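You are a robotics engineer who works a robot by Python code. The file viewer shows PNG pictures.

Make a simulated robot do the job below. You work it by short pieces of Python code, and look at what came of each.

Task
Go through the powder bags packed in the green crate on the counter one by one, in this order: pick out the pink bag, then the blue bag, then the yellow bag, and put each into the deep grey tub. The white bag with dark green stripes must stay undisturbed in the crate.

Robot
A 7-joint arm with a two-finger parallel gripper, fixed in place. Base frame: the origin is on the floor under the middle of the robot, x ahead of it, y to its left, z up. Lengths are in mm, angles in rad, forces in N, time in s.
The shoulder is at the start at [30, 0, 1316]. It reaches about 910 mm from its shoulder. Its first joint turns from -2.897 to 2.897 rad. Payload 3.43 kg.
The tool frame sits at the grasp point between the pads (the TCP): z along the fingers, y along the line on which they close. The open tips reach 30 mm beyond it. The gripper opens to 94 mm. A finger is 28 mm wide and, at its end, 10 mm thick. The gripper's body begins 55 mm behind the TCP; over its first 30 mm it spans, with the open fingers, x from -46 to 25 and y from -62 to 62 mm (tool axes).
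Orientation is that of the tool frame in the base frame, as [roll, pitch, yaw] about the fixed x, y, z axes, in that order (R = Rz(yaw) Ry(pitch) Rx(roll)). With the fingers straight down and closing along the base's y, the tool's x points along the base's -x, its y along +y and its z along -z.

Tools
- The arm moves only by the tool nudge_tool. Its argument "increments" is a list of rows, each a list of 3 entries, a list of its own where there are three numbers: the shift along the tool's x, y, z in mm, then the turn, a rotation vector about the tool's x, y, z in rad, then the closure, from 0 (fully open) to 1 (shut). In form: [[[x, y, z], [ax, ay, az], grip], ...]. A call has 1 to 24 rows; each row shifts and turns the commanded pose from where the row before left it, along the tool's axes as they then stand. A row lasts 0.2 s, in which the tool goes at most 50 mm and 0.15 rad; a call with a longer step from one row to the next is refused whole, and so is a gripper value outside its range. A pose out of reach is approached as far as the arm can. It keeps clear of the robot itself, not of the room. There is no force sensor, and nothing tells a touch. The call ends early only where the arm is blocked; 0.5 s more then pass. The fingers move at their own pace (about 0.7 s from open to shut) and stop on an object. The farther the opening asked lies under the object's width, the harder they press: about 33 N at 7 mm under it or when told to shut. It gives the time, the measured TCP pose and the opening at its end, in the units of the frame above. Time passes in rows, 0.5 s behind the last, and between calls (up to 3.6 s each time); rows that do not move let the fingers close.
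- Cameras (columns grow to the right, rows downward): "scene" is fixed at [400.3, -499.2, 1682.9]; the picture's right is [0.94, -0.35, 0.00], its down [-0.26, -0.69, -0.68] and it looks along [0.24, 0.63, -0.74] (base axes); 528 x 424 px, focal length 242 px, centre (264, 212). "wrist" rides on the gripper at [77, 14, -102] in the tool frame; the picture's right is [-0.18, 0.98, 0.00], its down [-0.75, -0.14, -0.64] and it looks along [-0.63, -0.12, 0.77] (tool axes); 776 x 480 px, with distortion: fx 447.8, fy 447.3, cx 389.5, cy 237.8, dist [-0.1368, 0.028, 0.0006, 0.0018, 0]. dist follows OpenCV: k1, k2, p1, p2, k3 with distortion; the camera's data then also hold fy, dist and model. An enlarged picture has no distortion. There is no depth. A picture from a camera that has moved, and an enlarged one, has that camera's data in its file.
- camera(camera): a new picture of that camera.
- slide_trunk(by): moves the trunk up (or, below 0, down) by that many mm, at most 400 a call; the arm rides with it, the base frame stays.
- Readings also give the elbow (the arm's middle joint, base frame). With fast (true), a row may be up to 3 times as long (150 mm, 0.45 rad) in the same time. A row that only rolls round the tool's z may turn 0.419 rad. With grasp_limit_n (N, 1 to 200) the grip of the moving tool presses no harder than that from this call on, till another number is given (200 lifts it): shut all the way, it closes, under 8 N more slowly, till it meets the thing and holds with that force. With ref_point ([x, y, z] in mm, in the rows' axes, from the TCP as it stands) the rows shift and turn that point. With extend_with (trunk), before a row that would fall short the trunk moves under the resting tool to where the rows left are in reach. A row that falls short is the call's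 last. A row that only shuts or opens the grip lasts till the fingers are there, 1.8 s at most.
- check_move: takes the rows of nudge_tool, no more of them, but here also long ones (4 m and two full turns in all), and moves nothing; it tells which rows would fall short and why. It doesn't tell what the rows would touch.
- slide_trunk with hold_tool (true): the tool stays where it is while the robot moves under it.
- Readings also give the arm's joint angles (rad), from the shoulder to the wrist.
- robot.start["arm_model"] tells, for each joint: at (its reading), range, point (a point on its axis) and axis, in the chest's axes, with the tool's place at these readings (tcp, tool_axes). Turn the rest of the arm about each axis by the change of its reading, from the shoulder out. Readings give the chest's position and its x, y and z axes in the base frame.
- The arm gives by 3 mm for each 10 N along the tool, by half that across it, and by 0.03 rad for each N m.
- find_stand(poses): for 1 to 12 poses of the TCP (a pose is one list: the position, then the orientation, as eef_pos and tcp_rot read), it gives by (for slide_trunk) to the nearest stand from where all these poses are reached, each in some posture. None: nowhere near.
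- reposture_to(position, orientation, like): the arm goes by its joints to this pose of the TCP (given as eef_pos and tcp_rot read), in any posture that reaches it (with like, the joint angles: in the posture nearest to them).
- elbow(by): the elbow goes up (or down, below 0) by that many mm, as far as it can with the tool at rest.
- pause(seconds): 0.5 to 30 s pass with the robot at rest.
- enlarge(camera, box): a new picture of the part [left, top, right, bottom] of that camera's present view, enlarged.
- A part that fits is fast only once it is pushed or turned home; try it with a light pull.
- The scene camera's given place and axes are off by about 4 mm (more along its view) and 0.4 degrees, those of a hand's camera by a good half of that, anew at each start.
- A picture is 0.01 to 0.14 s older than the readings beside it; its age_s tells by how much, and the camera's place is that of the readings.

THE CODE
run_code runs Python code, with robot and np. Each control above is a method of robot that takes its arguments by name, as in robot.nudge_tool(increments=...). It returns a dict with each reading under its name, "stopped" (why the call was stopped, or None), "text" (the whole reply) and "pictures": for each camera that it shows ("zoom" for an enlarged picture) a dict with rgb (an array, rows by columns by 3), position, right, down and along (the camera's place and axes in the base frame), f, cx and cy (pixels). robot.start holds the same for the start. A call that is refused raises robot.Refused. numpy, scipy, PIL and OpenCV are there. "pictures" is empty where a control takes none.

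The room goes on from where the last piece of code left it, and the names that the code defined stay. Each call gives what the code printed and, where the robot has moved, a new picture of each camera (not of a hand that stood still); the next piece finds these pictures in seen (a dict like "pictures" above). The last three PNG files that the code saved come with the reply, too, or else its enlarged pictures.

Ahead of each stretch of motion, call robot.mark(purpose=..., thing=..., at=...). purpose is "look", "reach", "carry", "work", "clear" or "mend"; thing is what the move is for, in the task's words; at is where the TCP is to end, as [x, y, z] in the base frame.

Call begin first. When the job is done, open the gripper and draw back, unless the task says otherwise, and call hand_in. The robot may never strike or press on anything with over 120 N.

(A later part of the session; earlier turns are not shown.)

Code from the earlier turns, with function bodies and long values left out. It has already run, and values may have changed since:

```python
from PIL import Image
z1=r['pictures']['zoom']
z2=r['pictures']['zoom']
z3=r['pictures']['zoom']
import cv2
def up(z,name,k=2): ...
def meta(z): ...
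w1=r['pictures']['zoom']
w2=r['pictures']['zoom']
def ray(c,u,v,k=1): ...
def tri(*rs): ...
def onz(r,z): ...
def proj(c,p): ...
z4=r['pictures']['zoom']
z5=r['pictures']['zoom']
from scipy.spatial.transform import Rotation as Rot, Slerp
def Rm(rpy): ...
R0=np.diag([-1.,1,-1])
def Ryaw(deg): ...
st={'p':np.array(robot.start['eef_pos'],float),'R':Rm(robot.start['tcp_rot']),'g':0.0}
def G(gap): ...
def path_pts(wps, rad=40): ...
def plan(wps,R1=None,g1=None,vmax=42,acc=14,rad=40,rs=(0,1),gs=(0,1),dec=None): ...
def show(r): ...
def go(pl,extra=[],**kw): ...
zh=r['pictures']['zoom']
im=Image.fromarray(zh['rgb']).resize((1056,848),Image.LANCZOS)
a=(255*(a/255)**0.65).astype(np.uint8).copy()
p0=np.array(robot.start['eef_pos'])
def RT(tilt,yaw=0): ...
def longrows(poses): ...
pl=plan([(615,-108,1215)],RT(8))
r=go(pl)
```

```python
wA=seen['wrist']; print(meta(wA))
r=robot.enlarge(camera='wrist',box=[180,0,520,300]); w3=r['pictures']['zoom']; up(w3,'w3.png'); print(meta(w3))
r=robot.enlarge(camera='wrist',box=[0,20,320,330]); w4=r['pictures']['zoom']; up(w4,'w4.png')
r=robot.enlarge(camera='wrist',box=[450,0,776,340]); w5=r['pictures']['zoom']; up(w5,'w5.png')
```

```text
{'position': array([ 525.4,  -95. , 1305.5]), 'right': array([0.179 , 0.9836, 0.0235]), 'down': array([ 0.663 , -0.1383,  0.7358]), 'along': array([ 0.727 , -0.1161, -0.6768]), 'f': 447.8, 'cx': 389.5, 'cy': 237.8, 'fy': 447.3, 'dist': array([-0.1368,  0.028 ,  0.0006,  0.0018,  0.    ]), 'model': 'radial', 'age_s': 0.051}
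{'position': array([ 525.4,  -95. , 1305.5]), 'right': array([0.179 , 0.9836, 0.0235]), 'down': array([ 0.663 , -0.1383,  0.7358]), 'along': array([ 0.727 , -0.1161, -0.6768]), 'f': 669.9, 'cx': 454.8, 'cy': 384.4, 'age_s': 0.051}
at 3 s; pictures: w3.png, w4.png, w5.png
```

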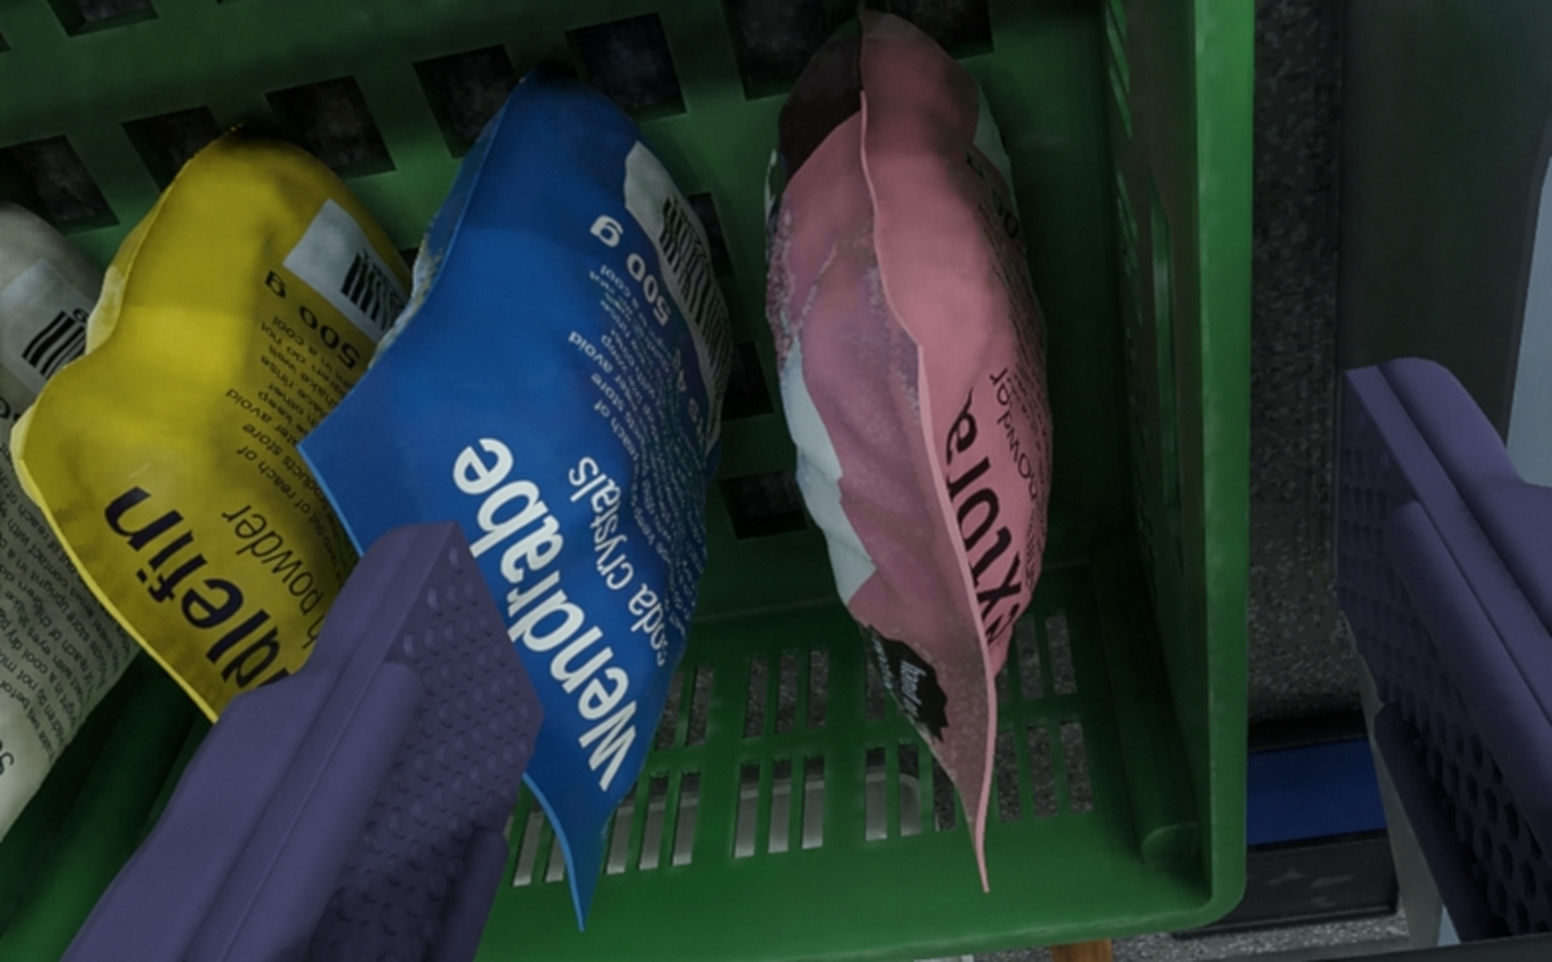

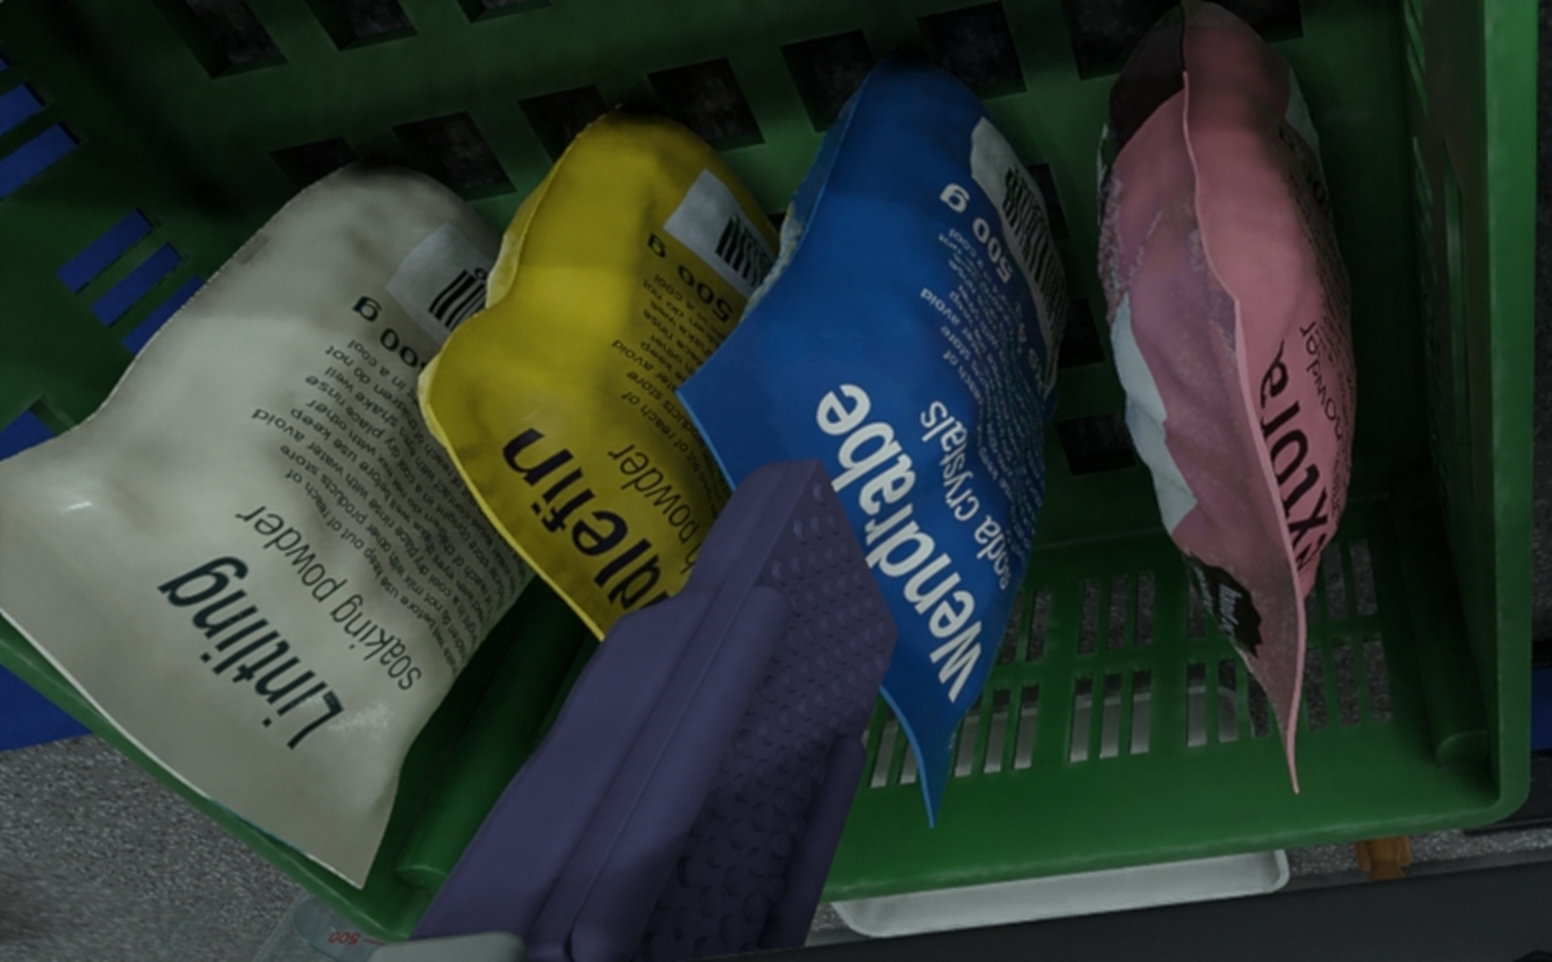

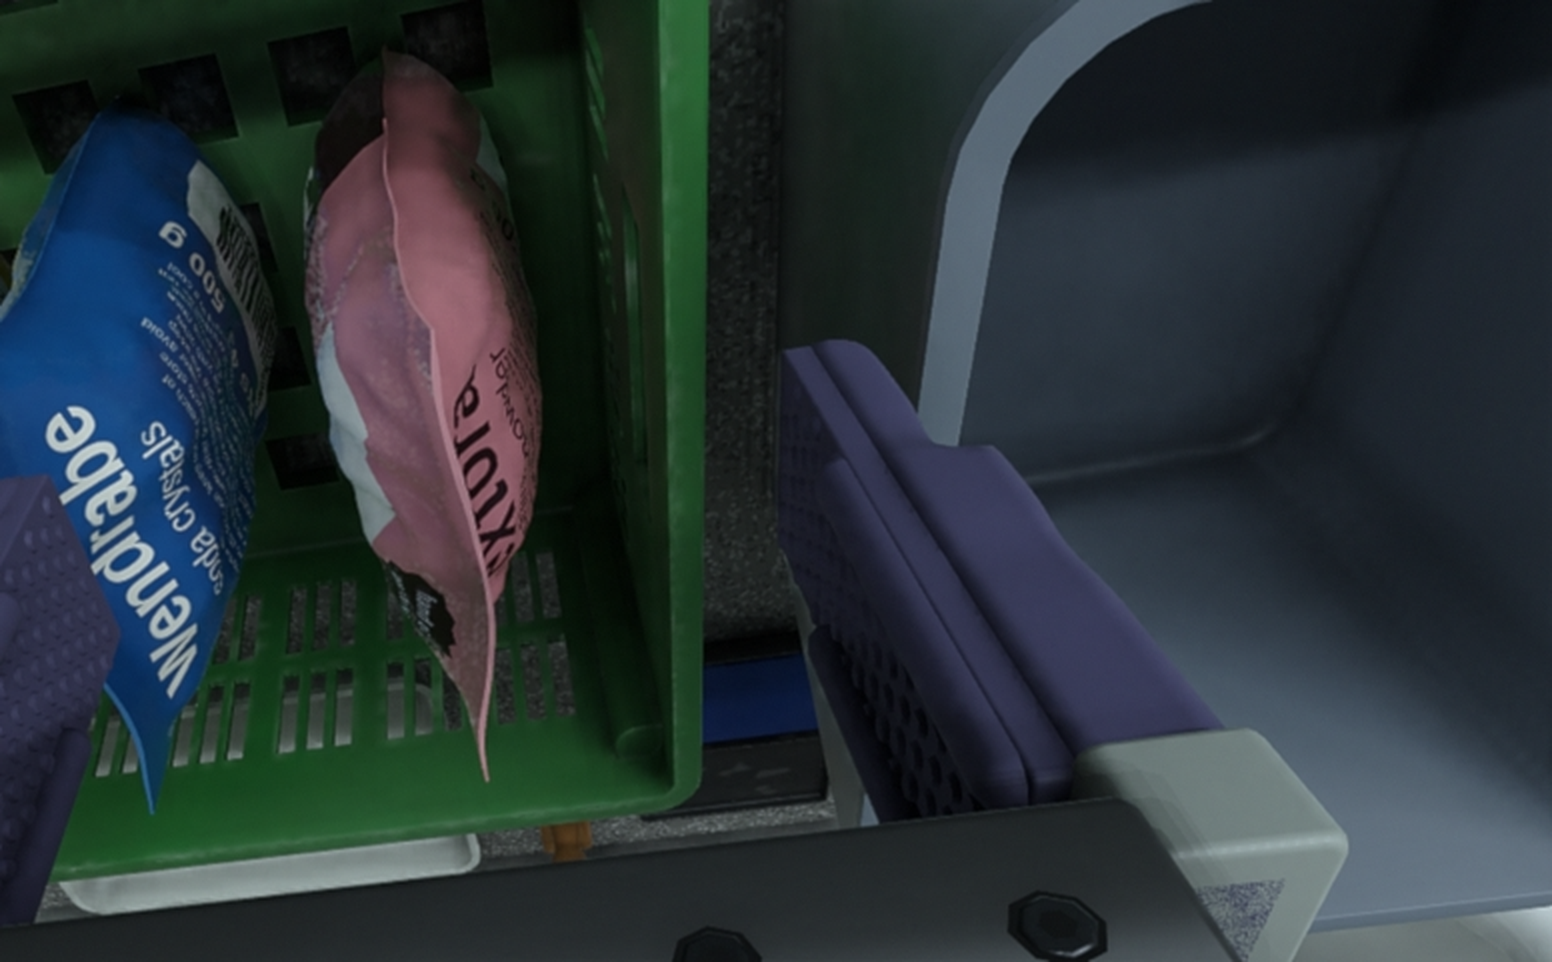

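```python
print('pink n',tri(ray(z4,171,262,2),ray(w3,920,345,2)))
print('pink f',tri(ray(z4,728,122,2),ray(w3,987,891,2)))
print('blue n',tri(ray(z5,189,195,2),ray(w3,298,446,2)), tri(ray(w1,350,602,2),ray(w3,298,446,2)))
print('blue f',tri(ray(z5,651,58,2),ray(w3,583,931,2)))
print('yel n',tri(ray(z5,321,455,2),ray(w3,17,465,2)), tri(ray(w1,251,583,2),ray(w3,17,465,2)))
print('white f',tri(ray(z1,744,471,2),ray(w4,362,888,2)), tri(ray(w1,220,812,2),ray(w4,362,888,2)))
print('crate corner',tri(ray(z1,540,88,2),ray(w3,1232,910,2)))
print('tub rim near corner',tri(ray(z2,352,582,2),ray(w5,1000,85,2)), tri(ray(z2,362,568,2),ray(w5,1065,85,2)))
print('tub far corner?',onz(ray(w5,1250,440,2),905))
for z in (1100,1110,1120,1130):
    print(z,'scene',[onz(ray(z2,*p,2),z) for p in [(450,573),(750,482)]],'wrist',[onz(ray(w5,*p,2),z) for p in [(945,200),(920,400),(1340,925),(1540,905)]],'w2',[onz(ray(w2,*p,2),z) for p in [(400,725),(750,662),(905,800)]])
for z in (960,1000,1040): print(z,[onz(ray(w3,*p,2),z) for p in [(768,300),(1050,420),(732,350)]])
```

```text
pink n (array([ 627.4, -109.2, 1117.4]), [4.6, 4.6])
pink f (array([ 759.2, -118.5, 1122.2]), [4.4, 4.4])
blue n (array([ 624.8, -208.8, 1119.7]), [4.3, 4.3]) (array([ 630.7, -210. , 1118.3]), [0.3, 0.3])
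blue f (array([ 758.6, -212.1, 1119. ]), [4.4, 4.4])
yel n (array([ 631.4, -274.2, 1096.2]), [4.7, 4.7]) (array([ 639.5, -279.8, 1090.9]), [0.0, 0.0])
white f (array([ 760.4, -379.9, 1112.4]), [4.6, 4.6]) (array([ 768.4, -385.1, 1110. ]), [1.1, 1.1])
crate corner (array([ 834.8,  -58.7, 1081.3]), [5.3, 5.3])
tub rim near corner (array([ 590.8,  -23.8, 1137.2]), [7.9, 7.9]) (array([ 600.3,   -8.1, 1126. ]), [5.3, 5.3])
tub far corner? [876.1 221.3 905. ]
1100 scene [array([ 647.5,   -9.1, 1100. ]), array([ 838.3,   -3.7, 1100. ])] wrist [array([ 634.8,  -10.2, 1100. ]), array([ 679.7,   -8.5, 1100. ]), array([ 949.5,  181.5, 1100. ]), array([ 950.2,  249.9, 1100. ])] w2 [array([ 606.3,   67.1, 1100. ]), array([ 600. ,  195.6, 1100. ]), array([ 678.4,  241.8, 1100. ])]
1110 scene [array([ 643.3,  -17.5, 1110. ]), array([ 830.8,  -12.2, 1110. ])] wrist [array([ 629.5,  -14.4, 1110. ]), array([ 672.1,  -12.7, 1110. ]), array([ 928.8,  168. , 1110. ]), array([ 929.5,  233.1, 1110. ])] w2 [array([ 597.7,   72. , 1110. ]), array([ 591.6,  196.8, 1110. ]), array([ 667.7,  241.7, 1110. ])]
1120 scene [array([ 639. ,  -25.9, 1120. ]), array([ 823.3,  -20.7, 1120. ])] wrist [array([ 624.2,  -18.5, 1120. ]), array([ 664.6,  -16.9, 1120. ]), array([ 908.2,  154.6, 1120. ]), array([ 908.8,  216.3, 1120. ])] w2 [array([ 589.1,   76.9, 1120. ]), array([ 583.2,  198. , 1120. ]), array([ 657. ,  241.5, 1120. ])]
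1130 scene [array([ 634.8,  -34.3, 1130. ]), array([ 815.8,  -29.2, 1130. ])] wrist [array([ 618.8,  -22.6, 1130. ]), array([ 657.1,  -21.1, 1130. ]), array([ 887.6,  141.1, 1130. ]), array([ 888.1,  199.5, 1130. ])] w2 [array([ 580.4,   81.8, 1130. ]), array([ 574.7,  199.2, 1130. ]), array([ 646.3,  241.4, 1130. ])]
960 [array([ 700.8, -158.4,  960. ]), array([753.9, -86. , 960. ]), array([ 713.6, -172.3,  960. ])]
1000 [array([ 680.5, -151.1, 1000. ]), array([ 727.4,  -87. , 1000. ]), array([ 691.8, -163.3, 1000. ])]
1040 [array([ 660.2, -143.7, 1040. ]), array([ 701. ,  -88.1, 1040. ]), array([ 670. , -154.4, 1040. ])]
at 3 s; pictures: none, as the robot has not moved
```

```python
print('pink seam',[onz(ray(w3,*p,2),1118).tolist() for p in [(920,345),(928,430),(945,505),(972,590),(989,680),(990,760),(981,840),(987,891)]])
print('pink bottom seam',onz(ray(w3,862,10,2),912),onz(ray(w3,862,92,2),960), 'side',[onz(ray(w3,*p,2),z) for p,z in [((880,260),1070),((868,180),1020)]])
print('blue seam',[onz(ray(w3,*p,2),1118).tolist() for p in [(298,446),(330,500),(362,555),(527,775),(560,840),(575,890),(583,931)]])
print('yellow seam',[onz(ray(w4,*p,2),1091).tolist() for p in [(425,400),(450,465),(500,530),(560,590),(603,638)]])
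print('white seam',[onz(ray(w4,*p,2),1110).tolist() for p in [(0,612),(100,722),(230,810),(362,888)]])
print('bottoms',onz(ray(w3,535,65,2),912),onz(ray(w3,235,128,2),912),onz(ray(w4,350,165,2),912))
```

```text
pink seam [[632.2, -108.4, 1118.0], [647.4, -109.8, 1118.0], [662.6, -109.4, 1118.0], [682.0, -107.6, 1118.0], [704.8, -107.7, 1118.0], [727.4, -110.6, 1118.0], [752.6, -116.0, 1118.0], [771.1, -117.2, 1118.0]]
pink bottom seam [ 649.4 -121.3  912. ] [ 652.3 -121.8  960. ] side [array([ 641.3, -116.1, 1070. ]), array([ 648. , -119.6, 1020. ])]
blue seam [[630.6, -210.3, 1118.0], [641.3, -210.5, 1118.0], [653.1, -210.7, 1118.0], [712.4, -204.7, 1118.0], [733.6, -205.7, 1118.0], [751.1, -208.9, 1118.0], [766.5, -212.8, 1118.0]]
yellow seam [[637.7, -278.1, 1091.0], [653.4, -283.7, 1091.0], [671.8, -284.3, 1091.0], [691.3, -281.8, 1091.0], [708.1, -280.8, 1091.0]]
white seam [[658.4, -386.5, 1110.0], [693.9, -396.4, 1110.0], [730.6, -393.5, 1110.0], [770.1, -385.8, 1110.0]]
bottoms [ 646.1 -212.2  912. ] [ 646.2 -301.2  912. ] [ 647.2 -396.1  912. ]
at 3 s; pictures: none, as the robot has not moved
```

```python
robot.mark(purpose='reach',thing='pink bag',at=[695,-112,1100])
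pl=plan([(680,-112,1160),(695,-112,1100)],RT(17,-2),G(58),vmax=36,acc=12,dec=8,rs=(0,.75),gs=(0,.5))
print(len(pl['rows']))
r=go(pl)
r=robot.enlarge(camera='scene',box=[265,180,365,290]); up(r['pictures']['zoom'],'a.png')
```

```text
8
{'stopped': None, 'clock': 5.3, 'eef_pos': [695.1, -112.0, 1101.3], 'tcp_rot': [3.138, 0.295, 3.104], 'finger_gap': 57.6, 'joint angles': [0.192, 1.012, 0.019, 1.229, 0.049, 0.609, -0.183], 'elbow': [354.9, -61.8, 1477.0], "joints allow a turn about the tool's z of": [3.665, -3.491], 'trunk travel left (down, up)': [-325.0, 265.0], 'chest position': [-0.4, 0.2, 1315.8]}
err [0.1 0.  1.3] [ 0.003  0.002 -0.002]
at 5 s; pictures: scene, wrist, a.png
```

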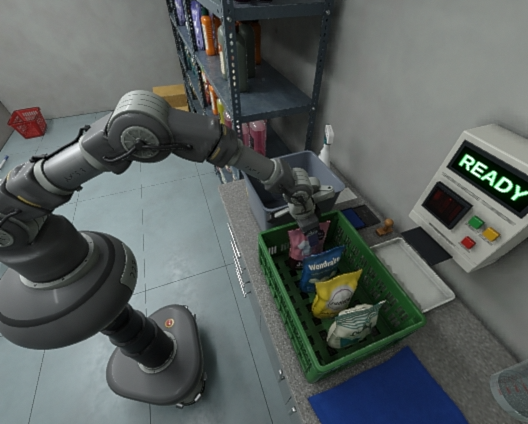

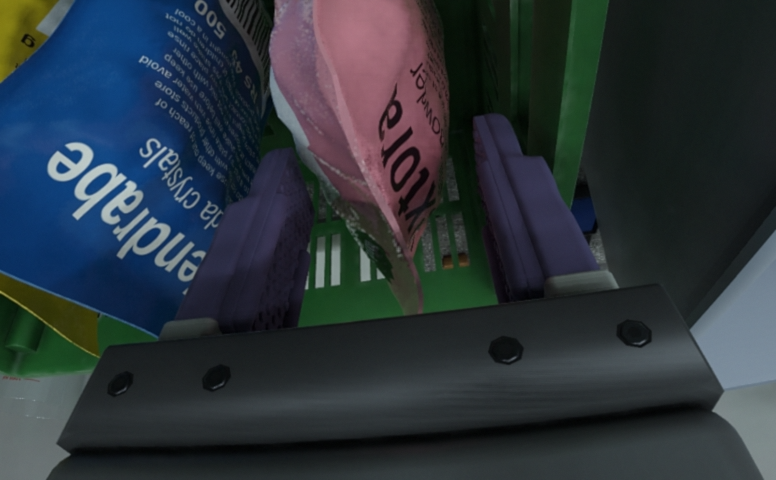

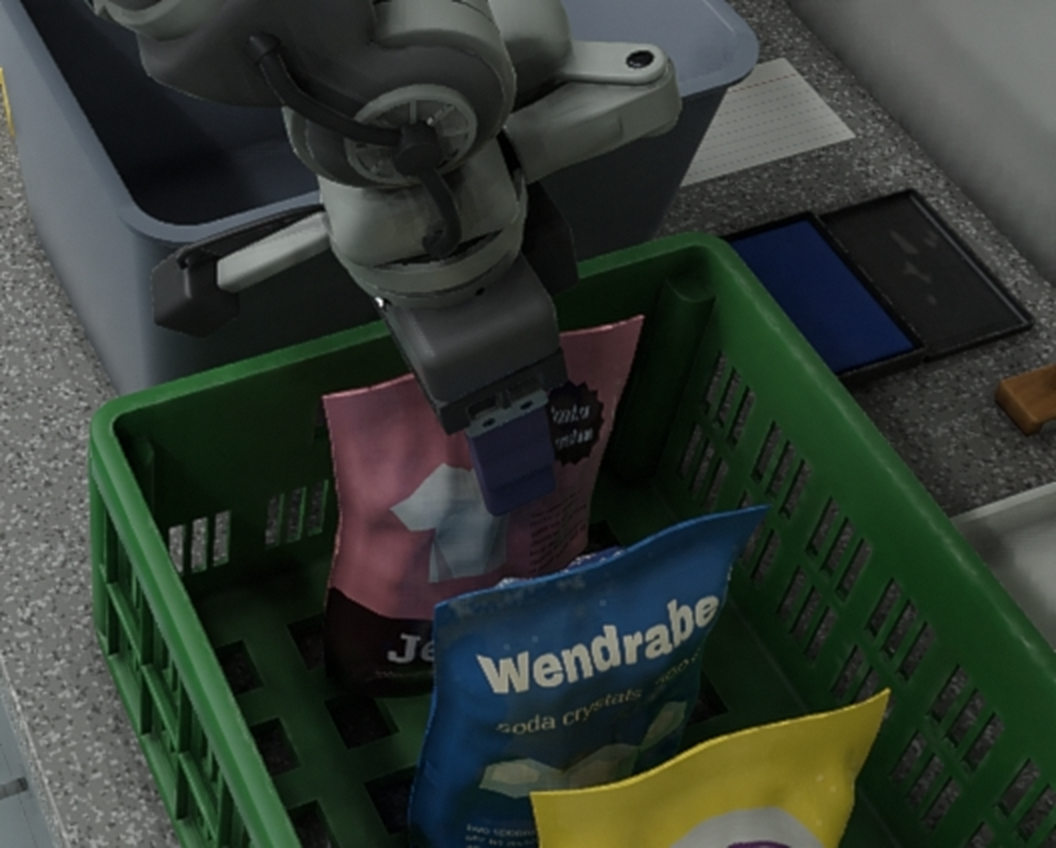

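```python
Z=[0,0,0]
r=robot.nudge_tool(increments=[[Z,Z,1.0]]); st['g']=1.0; show(r)
r=robot.enlarge(camera='scene',box=[265,180,365,290]); up(r['pictures']['zoom'],'a.png')
```

```text
{'stopped': None, 'clock': 7.4, 'eef_pos': [695.1, -112.5, 1098.7], 'tcp_rot': [3.142, 0.301, 3.104], 'finger_gap': 10.5, 'joint angles': [0.19, 1.012, 0.017, 1.234, 0.049, 0.599, -0.18], 'elbow': [352.8, -58.8, 1478.3], "joints allow a turn about the tool's z of": [3.665, -3.491], 'trunk travel left (down, up)': [-325.0, 265.0], 'chest position': [-0.3, -0.3, 1315.4]}
at 7 s; pictures: scene, wrist, a.png
```

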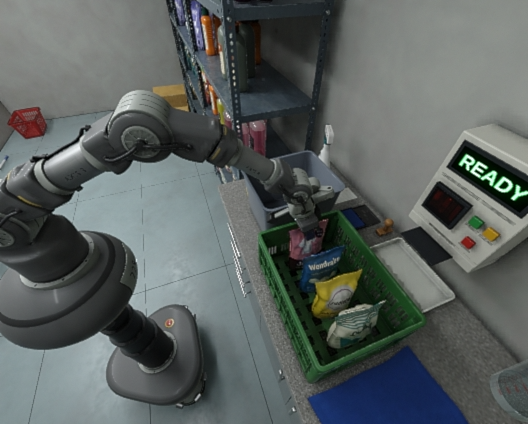

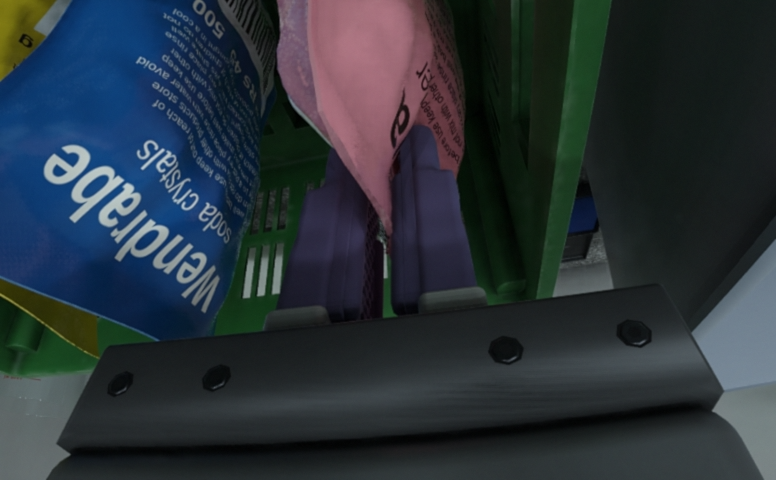

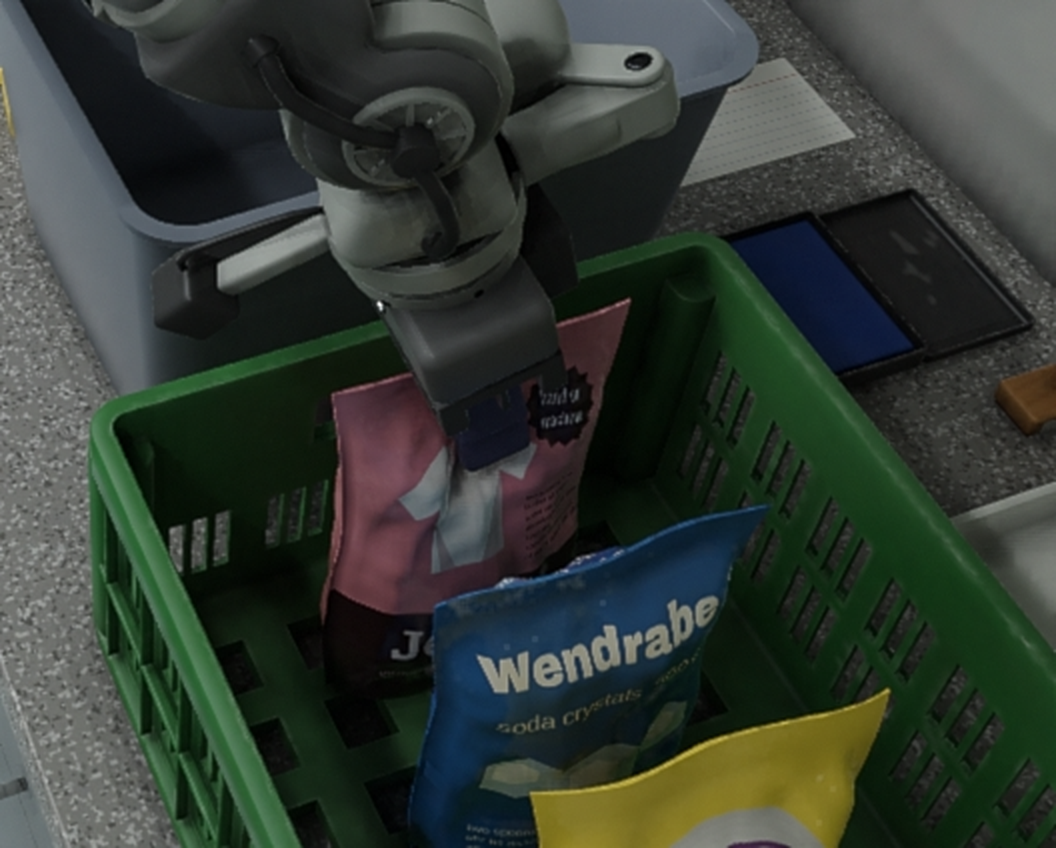

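```python
robot.mark(purpose='carry',thing='pink bag',at=[710,175,1102])
pl=plan([(695,-111,1260),(693,-95,1345)],RT(17,-2),1.0,vmax=34,acc=9,dec=12,rad=60)
print(len(pl['rows']),robot.check_move(increments=pl['rows'])['text'])
r=go(pl)
r=robot.enlarge(camera='scene',box=[235,120,395,280]); za=r['pictures']['zoom']; up(za,'a.png')
```

```text
11 every row is in reach
{'stopped': None, 'clock': 10.2, 'eef_pos': [692.4, -95.2, 1344.4], 'tcp_rot': [-3.141, 0.301, 3.102], 'finger_gap': 0.0, 'joint angles': [0.155, 0.731, 0.005, 1.011, 0.033, 1.1, -0.124], 'elbow': [299.0, -44.2, 1559.8], "joints allow a turn about the tool's z of": [3.491, -3.142], 'trunk travel left (down, up)': [-325.0, 265.0], 'chest position': [-0.7, -0.1, 1315.4]}
err [-0.6 -0.2 -0.6] [-0.001 -0.004 -0.005]
at 10 s; pictures: scene, wrist, a.png
```

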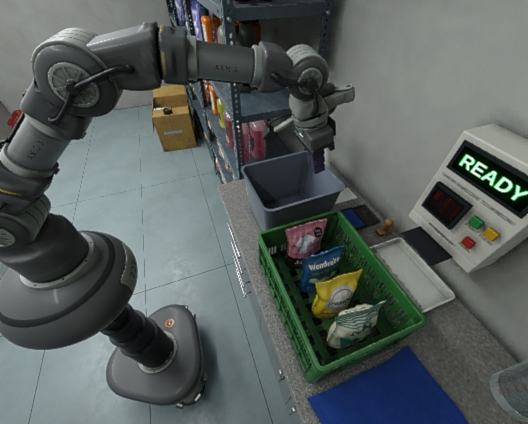

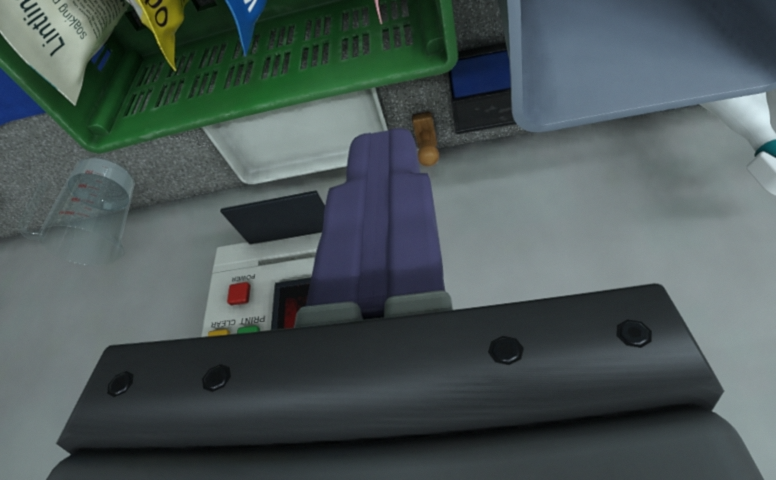

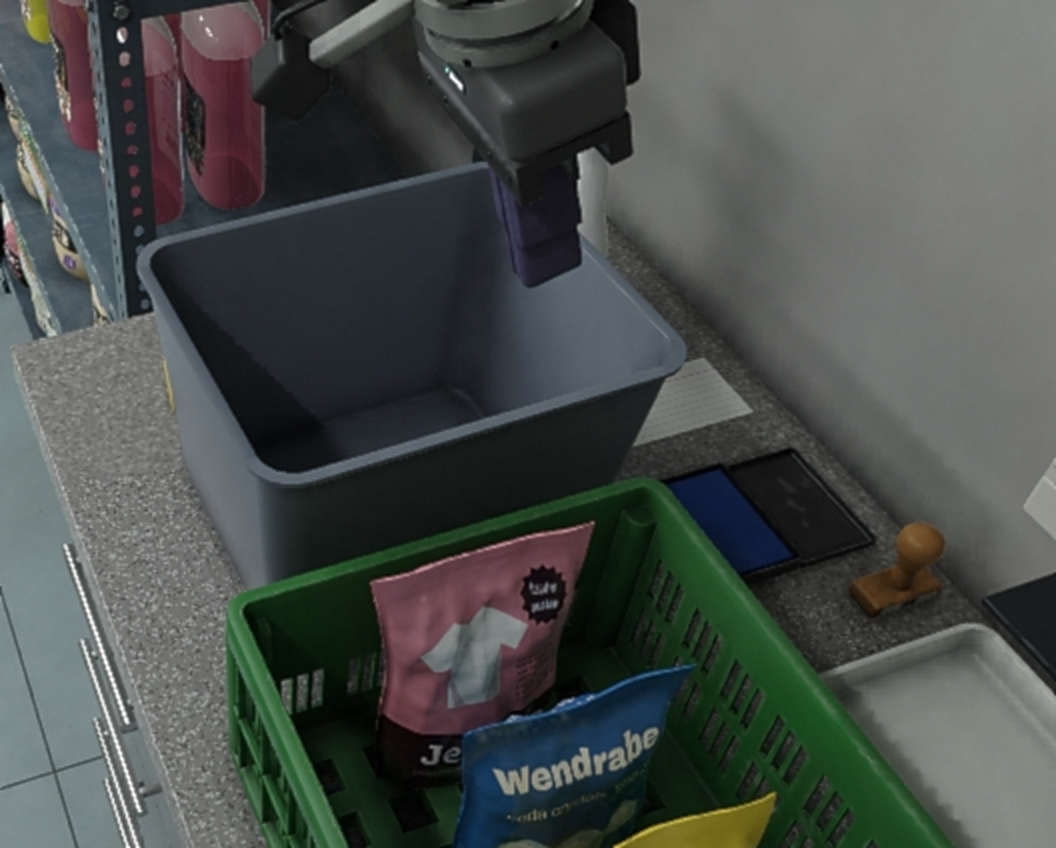

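```python
wB=seen['wrist']
r=robot.enlarge(camera='scene',box=[280,212,350,275]); z6=r['pictures']['zoom']; up(z6,'z6.png')
r=robot.enlarge(camera='wrist',box=[20,0,460,170]); w6=r['pictures']['zoom']; up(w6,'w6.png')
r=robot.enlarge(camera='scene',box=[275,210,395,360]); z7=r['pictures']['zoom']
Image.fromarray(np.hstack([z3['rgb'],z7['rgb']])).resize((1584,636),Image.LANCZOS).save('cmp.png')
```

```text
at 10 s; pictures: z6.png, w6.png, cmp.png
```

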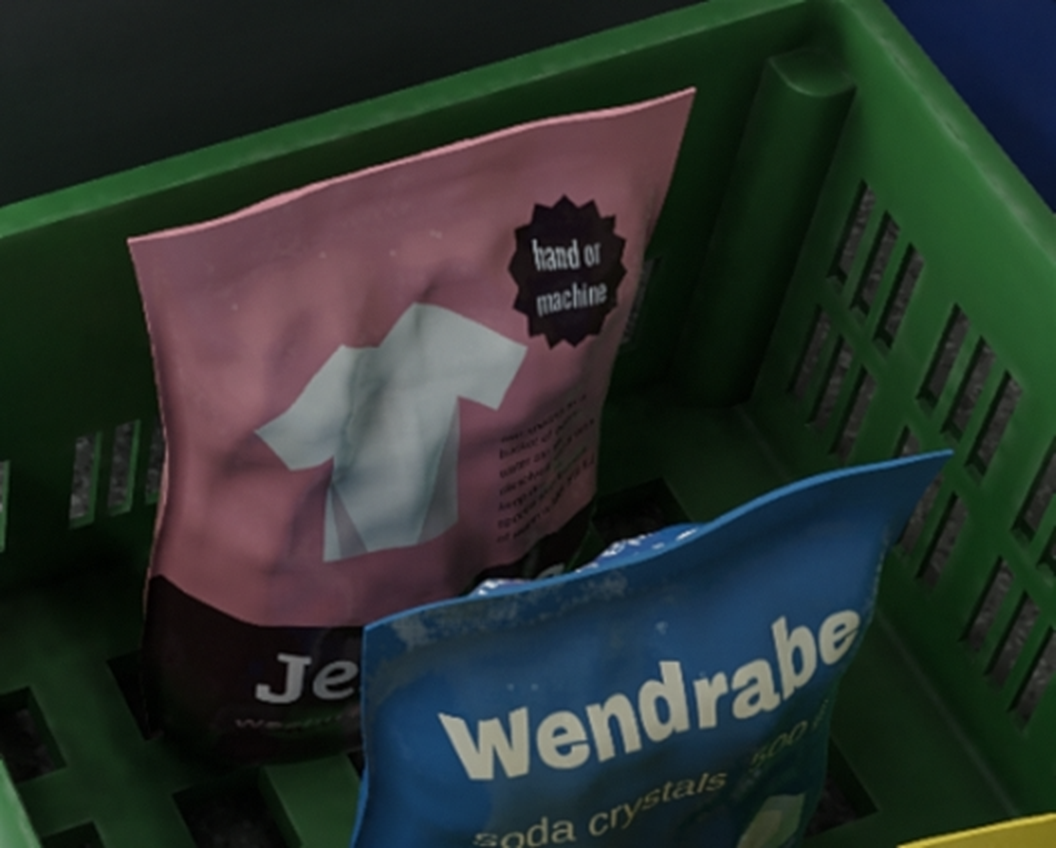

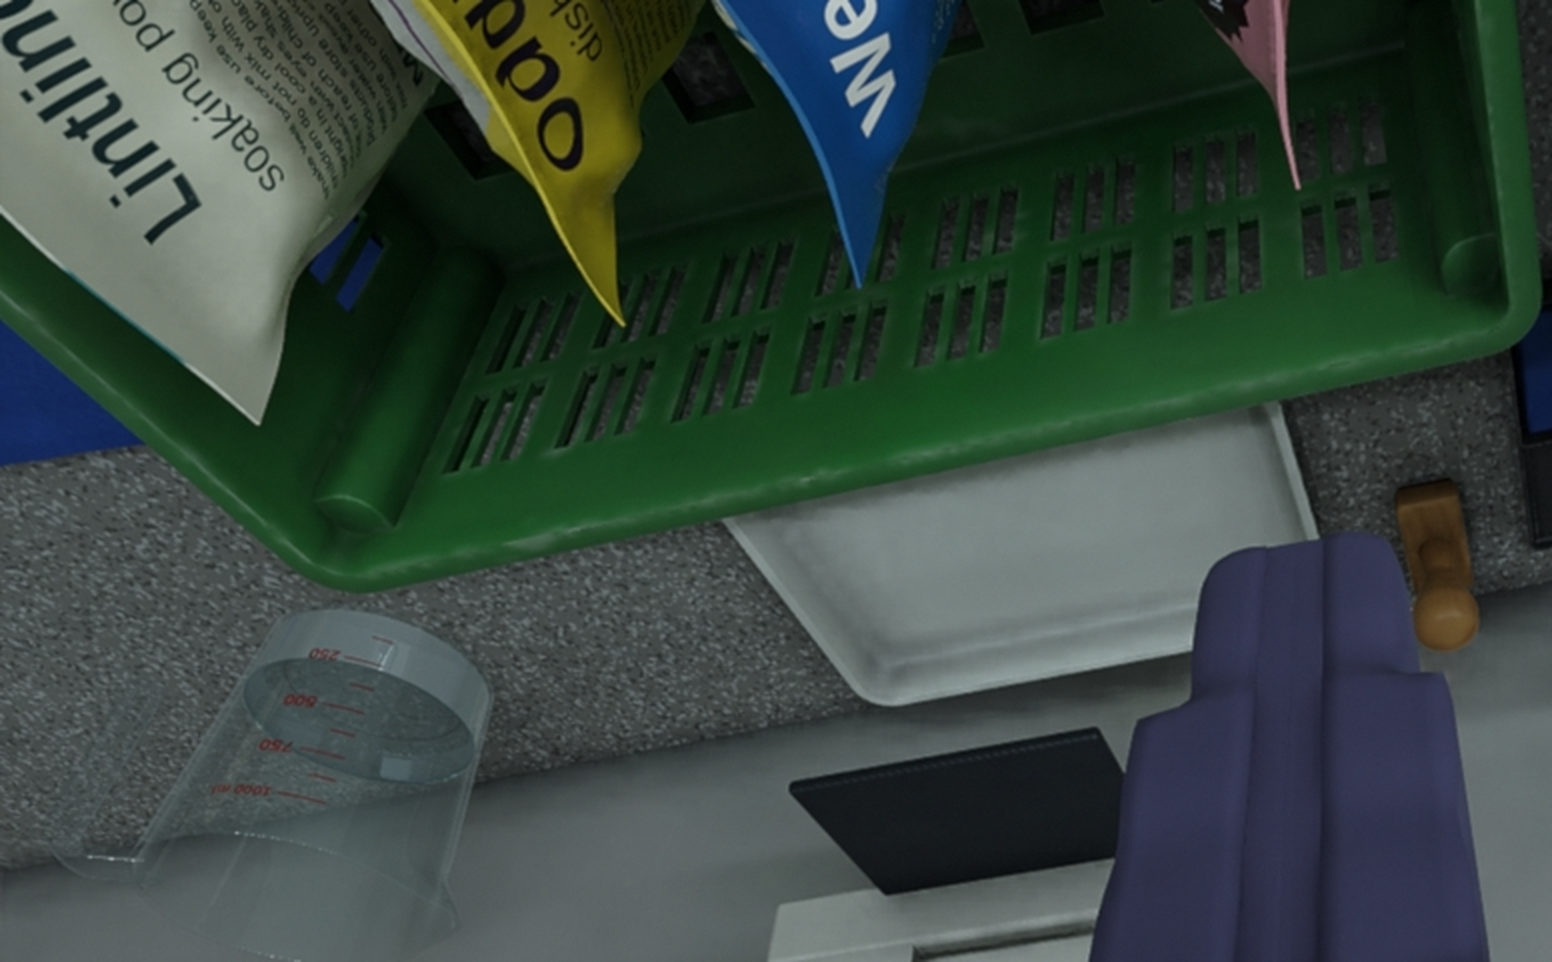

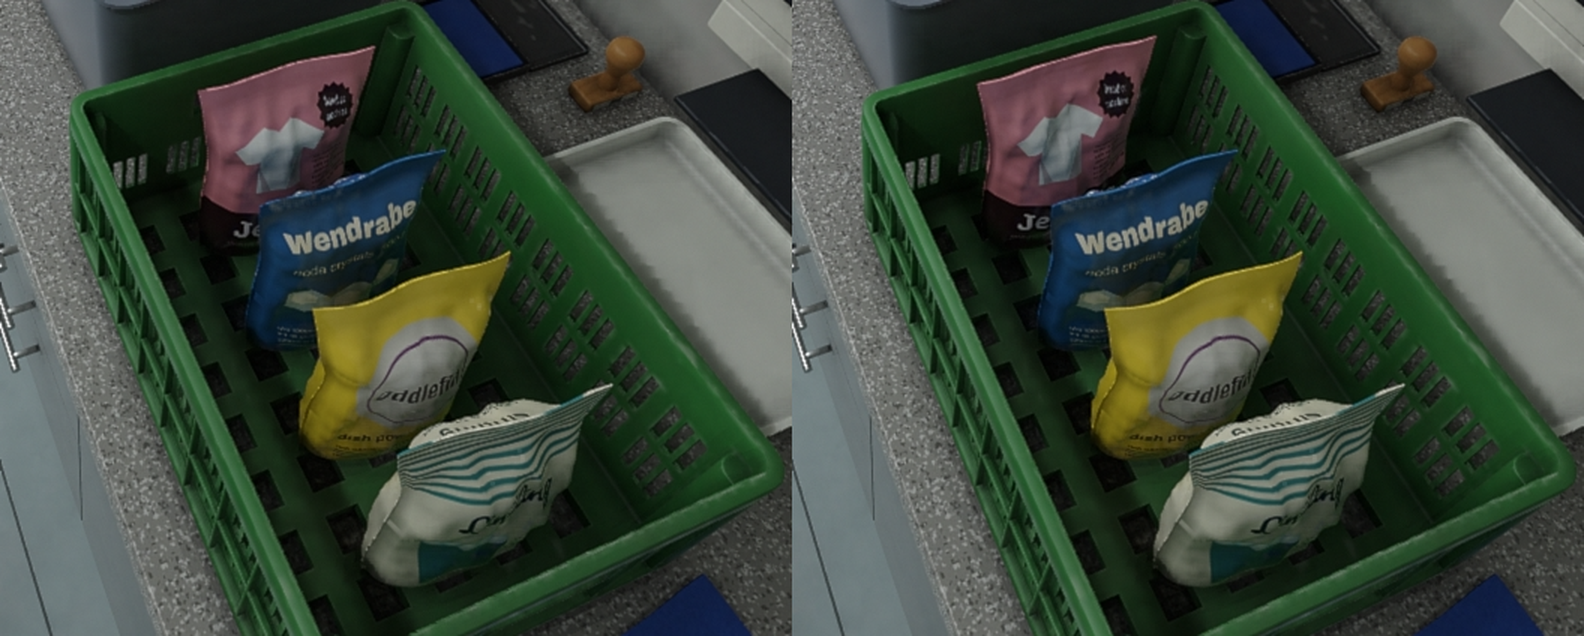

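```python
print('pink f',tri(ray(z6,695,89,2),ray(w6,1298,189,2)), onz(ray(w6,1298,189,2),1118))
print('pink scene',[onz(ray(z6,*p,2),1118).tolist() for p in [(129,240),(410,158),(695,89)]],'before',[onz(ray(z4,*p,2),1118).tolist() for p in [(171,262),(450,182),(728,122)]])
print('pink bottoms',onz(ray(z6,150,725,2),910),onz(ray(z6,245,765,2),910))
print('blue f',tri(ray(z5,651,58,2),ray(w6,861,289,2)),tri(ray(w3,583,931,2),ray(w6,861,289,2)))
print('yel f',tri(ray(z5,812,313,2),ray(w6,624,326,2)))
print('white f',tri(ray(z1,744,471,2),ray(w6,260,424,2)),tri(ray(w4,362,888,2),ray(w6,260,424,2)))
print('crate post',tri(ray(w3,1170,845,2),ray(w6,1470,262,2)), tri(ray(z6,810,70,2),ray(w6,1470,262,2)))
print('crate corner',tri(ray(w3,1232,910,2),ray(w6,1528,335,2)))
print('tub far corner',tri(ray(z2,826,448,2),ray(wB,520,124)))
for z in (1110,1120,1130): print(z,onz(ray(wB,600,122),z),onz(ray(w5,1340,925,2),z),onz(ray(wB,508,50),z))
```

```text
pink f (array([ 763.1, -104.9, 1114.8]), [4.7, 4.7]) [ 766.7 -105.  1118. ]
pink scene [[616.2, -103.3, 1118.0], [684.9, -104.0, 1118.0], [755.6, -108.5, 1118.0]] before [[622.3, -112.1, 1118.0], [690.1, -113.4, 1118.0], [757.5, -119.8, 1118.0]]
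pink bottoms [ 633.9 -110.3  910. ] [ 652.5 -130.   910. ]
blue f (array([ 762. , -212. , 1114.6]), [4.6, 4.6]) (array([ 764.5, -211.4, 1119.5]), [0.3, 0.3])
yel f (array([ 768.1, -284. , 1095.2]), [4.5, 4.5])
white f (array([ 762. , -380.9, 1110.2]), [4.6, 4.6]) (array([ 764.9, -379.6, 1114.2]), [0.1, 0.1])
crate post (array([ 831.5,  -68.6, 1063.8]), [0.8, 0.8]) (array([ 831.9,  -67.7, 1054.7]), [4.6, 4.6])
crate corner (array([ 850.3,  -54.4, 1075.8]), [0.3, 0.3])
tub far corner (array([ 887.9,   -4.8, 1117.3]), [5.3, 5.3])
1110 [ 918.5   77.5 1110. ] [ 928.8  168.  1110. ] [ 817.4  -12.  1110. ]
1120 [ 907.9   72.5 1120. ] [ 908.2  154.6 1120. ] [ 810.  -14. 1120.]
1130 [ 897.3   67.6 1130. ] [ 887.6  141.1 1130. ] [ 802.7  -16.1 1130. ]
at 10 s; pictures: none, as the robot has not moved
```

```python
print('crate end rim',[onz(ray(w3,*p,2),1075).tolist() for p in [(1196,50),(1253,50),(1203,450),(1250,450),(1210,800),(1246,800)]])
print('crate rim near side', [onz(ray(z1,*p,2),1075).tolist() for p in [(300,440),(322,440)]])
def ony(r,y):
    o,d=r; return o+d*(y-o[1])/d[1]
for nm,p in [('low',(245,586)),('left',(177,538)),('top',(232,463)),('right',(288,527)),('cable',(205,455)),('rail l',(497,745)),('rail r',(640,725))]:
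    print(nm,[ (R0.T@(ony(ray(zh,*p,2),y)+np.array([7,0,0])-p0)).round(0).tolist() for y in ((221,236,251) if 'rail' not in nm else (160,175))])
```

```text
crate end rim [[613.8, -58.7, 1075.0], [615.6, -49.6, 1075.0], [690.9, -59.1, 1075.0], [692.8, -49.7, 1075.0], [800.8, -59.5, 1075.0], [802.8, -50.1, 1075.0]]
crate rim near side [[536.4, -262.6, 1075.0], [549.1, -267.4, 1075.0]]
low [[86.0, -1.0, -95.0], [88.0, 14.0, -90.0], [90.0, 29.0, -85.0]]
left [[99.0, -1.0, -112.0], [102.0, 14.0, -107.0], [104.0, 29.0, -102.0]]
top [[75.0, -1.0, -131.0], [77.0, 14.0, -127.0], [79.0, 29.0, -122.0]]
right [[67.0, -1.0, -111.0], [68.0, 14.0, -106.0], [70.0, 29.0, -102.0]]
cable [[82.0, -1.0, -134.0], [84.0, 14.0, -130.0], [86.0, 29.0, -125.0]]
rail l [[22.0, -62.0, -59.0], [23.0, -47.0, -52.0]]
rail r [[-23.0, -62.0, -58.0], [-23.0, -47.0, -52.0]]
at 10 s; pictures: none, as the robot has not moved
```

```python
robot.mark(purpose='mend',thing='pink bag',at=[692,-109,1062])
pl=plan([(691,-107,1170),(692,-109,1062)],RT(14,-2),G(63),vmax=42,acc=14,dec=7,rs=(0,.6),gs=(0,.25))
print(len(pl['rows']))
r=go(pl)
r=robot.enlarge(camera='scene',box=[265,180,365,290]); up(r['pictures']['zoom'],'a.png')
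```

```text
11
{'stopped': None, 'clock': 12.8, 'eef_pos': [691.8, -109.8, 1062.6], 'tcp_rot': [-3.139, 0.249, 3.106], 'finger_gap': 63.3, 'joint angles': [0.18, 1.089, 0.01, 1.185, 0.037, 0.621, -0.164], 'elbow': [363.7, -58.6, 1450.6], "joints allow a turn about the tool's z of": [3.665, -3.316], 'trunk travel left (down, up)': [-325.0, 265.0], 'chest position': [-0.7, -0.1, 1315.4]}
err [-0.2 -0.8  0.6] [-0.003 -0.005 -0.001]
at 13 s; pictures: scene, wrist, a.png
```

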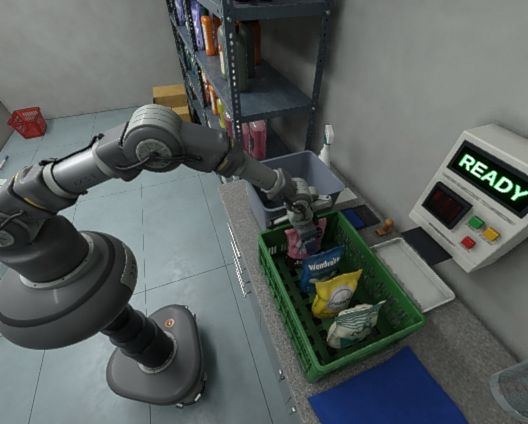

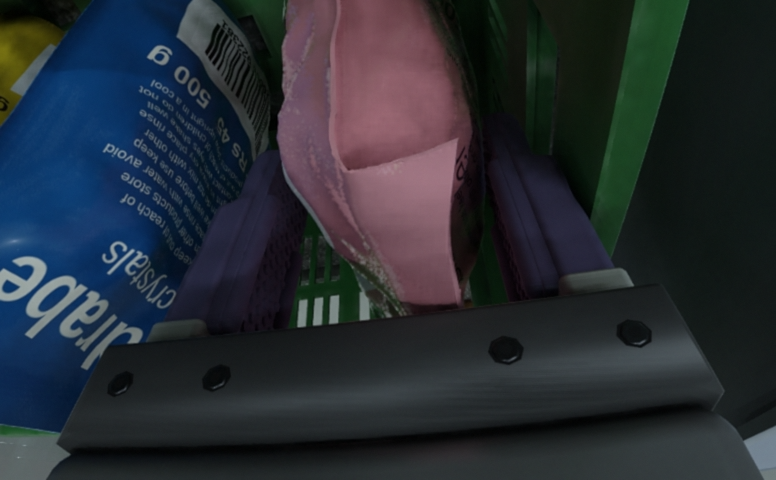

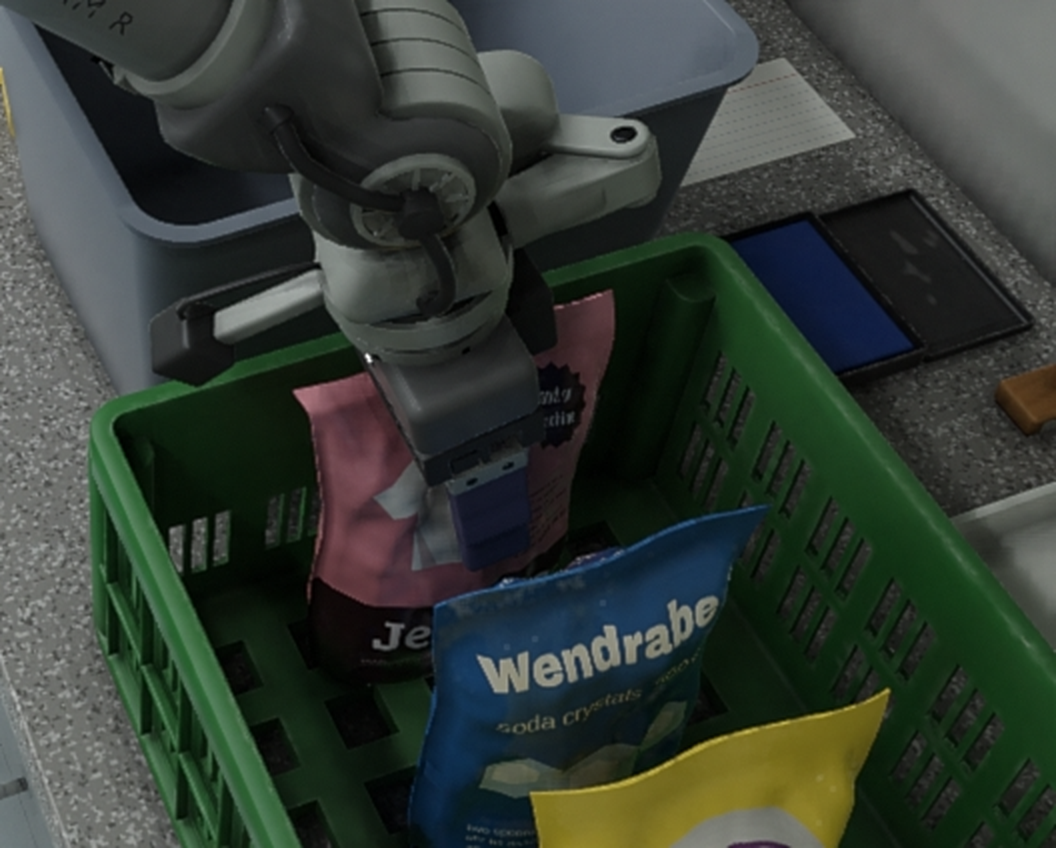

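```python
r=robot.nudge_tool(increments=[[Z,Z,1.0]]); st['g']=1.0; show(r)
r=robot.enlarge(camera='scene',box=[265,180,365,290]); up(r['pictures']['zoom'],'a.png')
```

```text
{'stopped': None, 'clock': 15.9, 'eef_pos': [691.6, -110.0, 1062.2], 'tcp_rot': [-3.138, 0.244, 3.106], 'finger_gap': 28.5, 'joint angles': [0.18, 1.091, 0.01, 1.182, 0.035, 0.628, -0.166], 'elbow': [365.5, -58.8, 1451.4], "joints allow a turn about the tool's z of": [3.665, -3.316], 'trunk travel left (down, up)': [-325.0, 265.0], 'chest position': [-0.4, -0.2, 1315.4]}
at 16 s; pictures: scene, wrist, a.png
```

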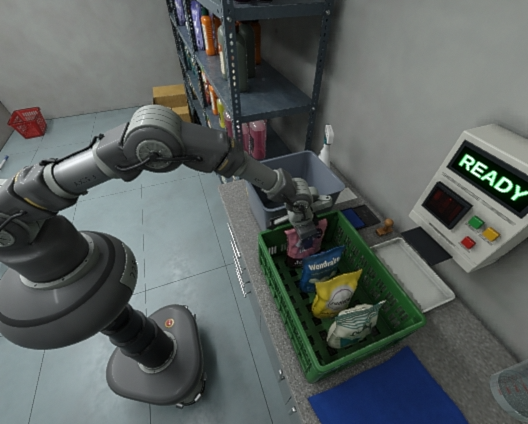

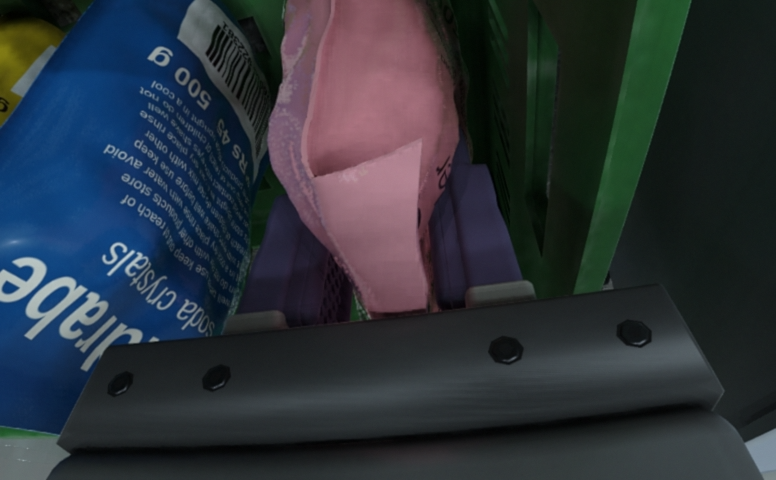

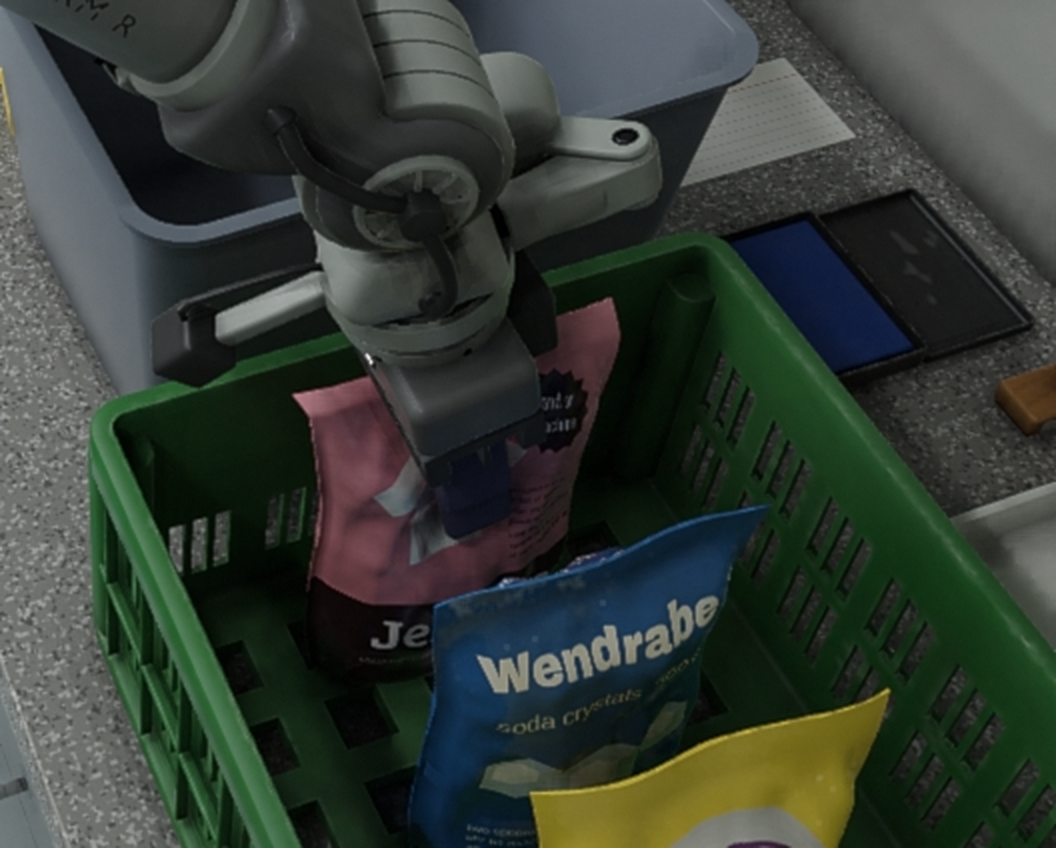

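```python
robot.mark(purpose='carry',thing='pink bag',at=[718,172,1062])
pl=plan([(692,-109,1122)],None,1.0,vmax=20,acc=7,dec=10)
print(len(pl['rows']))
r=go(pl)
r=robot.enlarge(camera='scene',box=[265,180,365,290]); up(r['pictures']['zoom'],'a.png'); print(r.get('finger_gap'),r.get('clock'))
```

```text
6
{'stopped': None, 'clock': 17.7, 'eef_pos': [691.8, -108.7, 1123.1], 'tcp_rot': [-3.138, 0.242, 3.106], 'finger_gap': 28.4, 'joint angles': [0.18, 0.986, 0.01, 1.199, 0.033, 0.717, -0.161], 'elbow': [350.8, -57.3, 1488.0], "joints allow a turn about the tool's z of": [3.665, -3.316], 'trunk travel left (down, up)': [-325.0, 265.0], 'chest position': [-0.2, -0.2, 1315.4]}
err [-0.2  0.3  1.1] [-0.003  0.002 -0.002]
None None
at 18 s; pictures: scene, wrist, a.png
```

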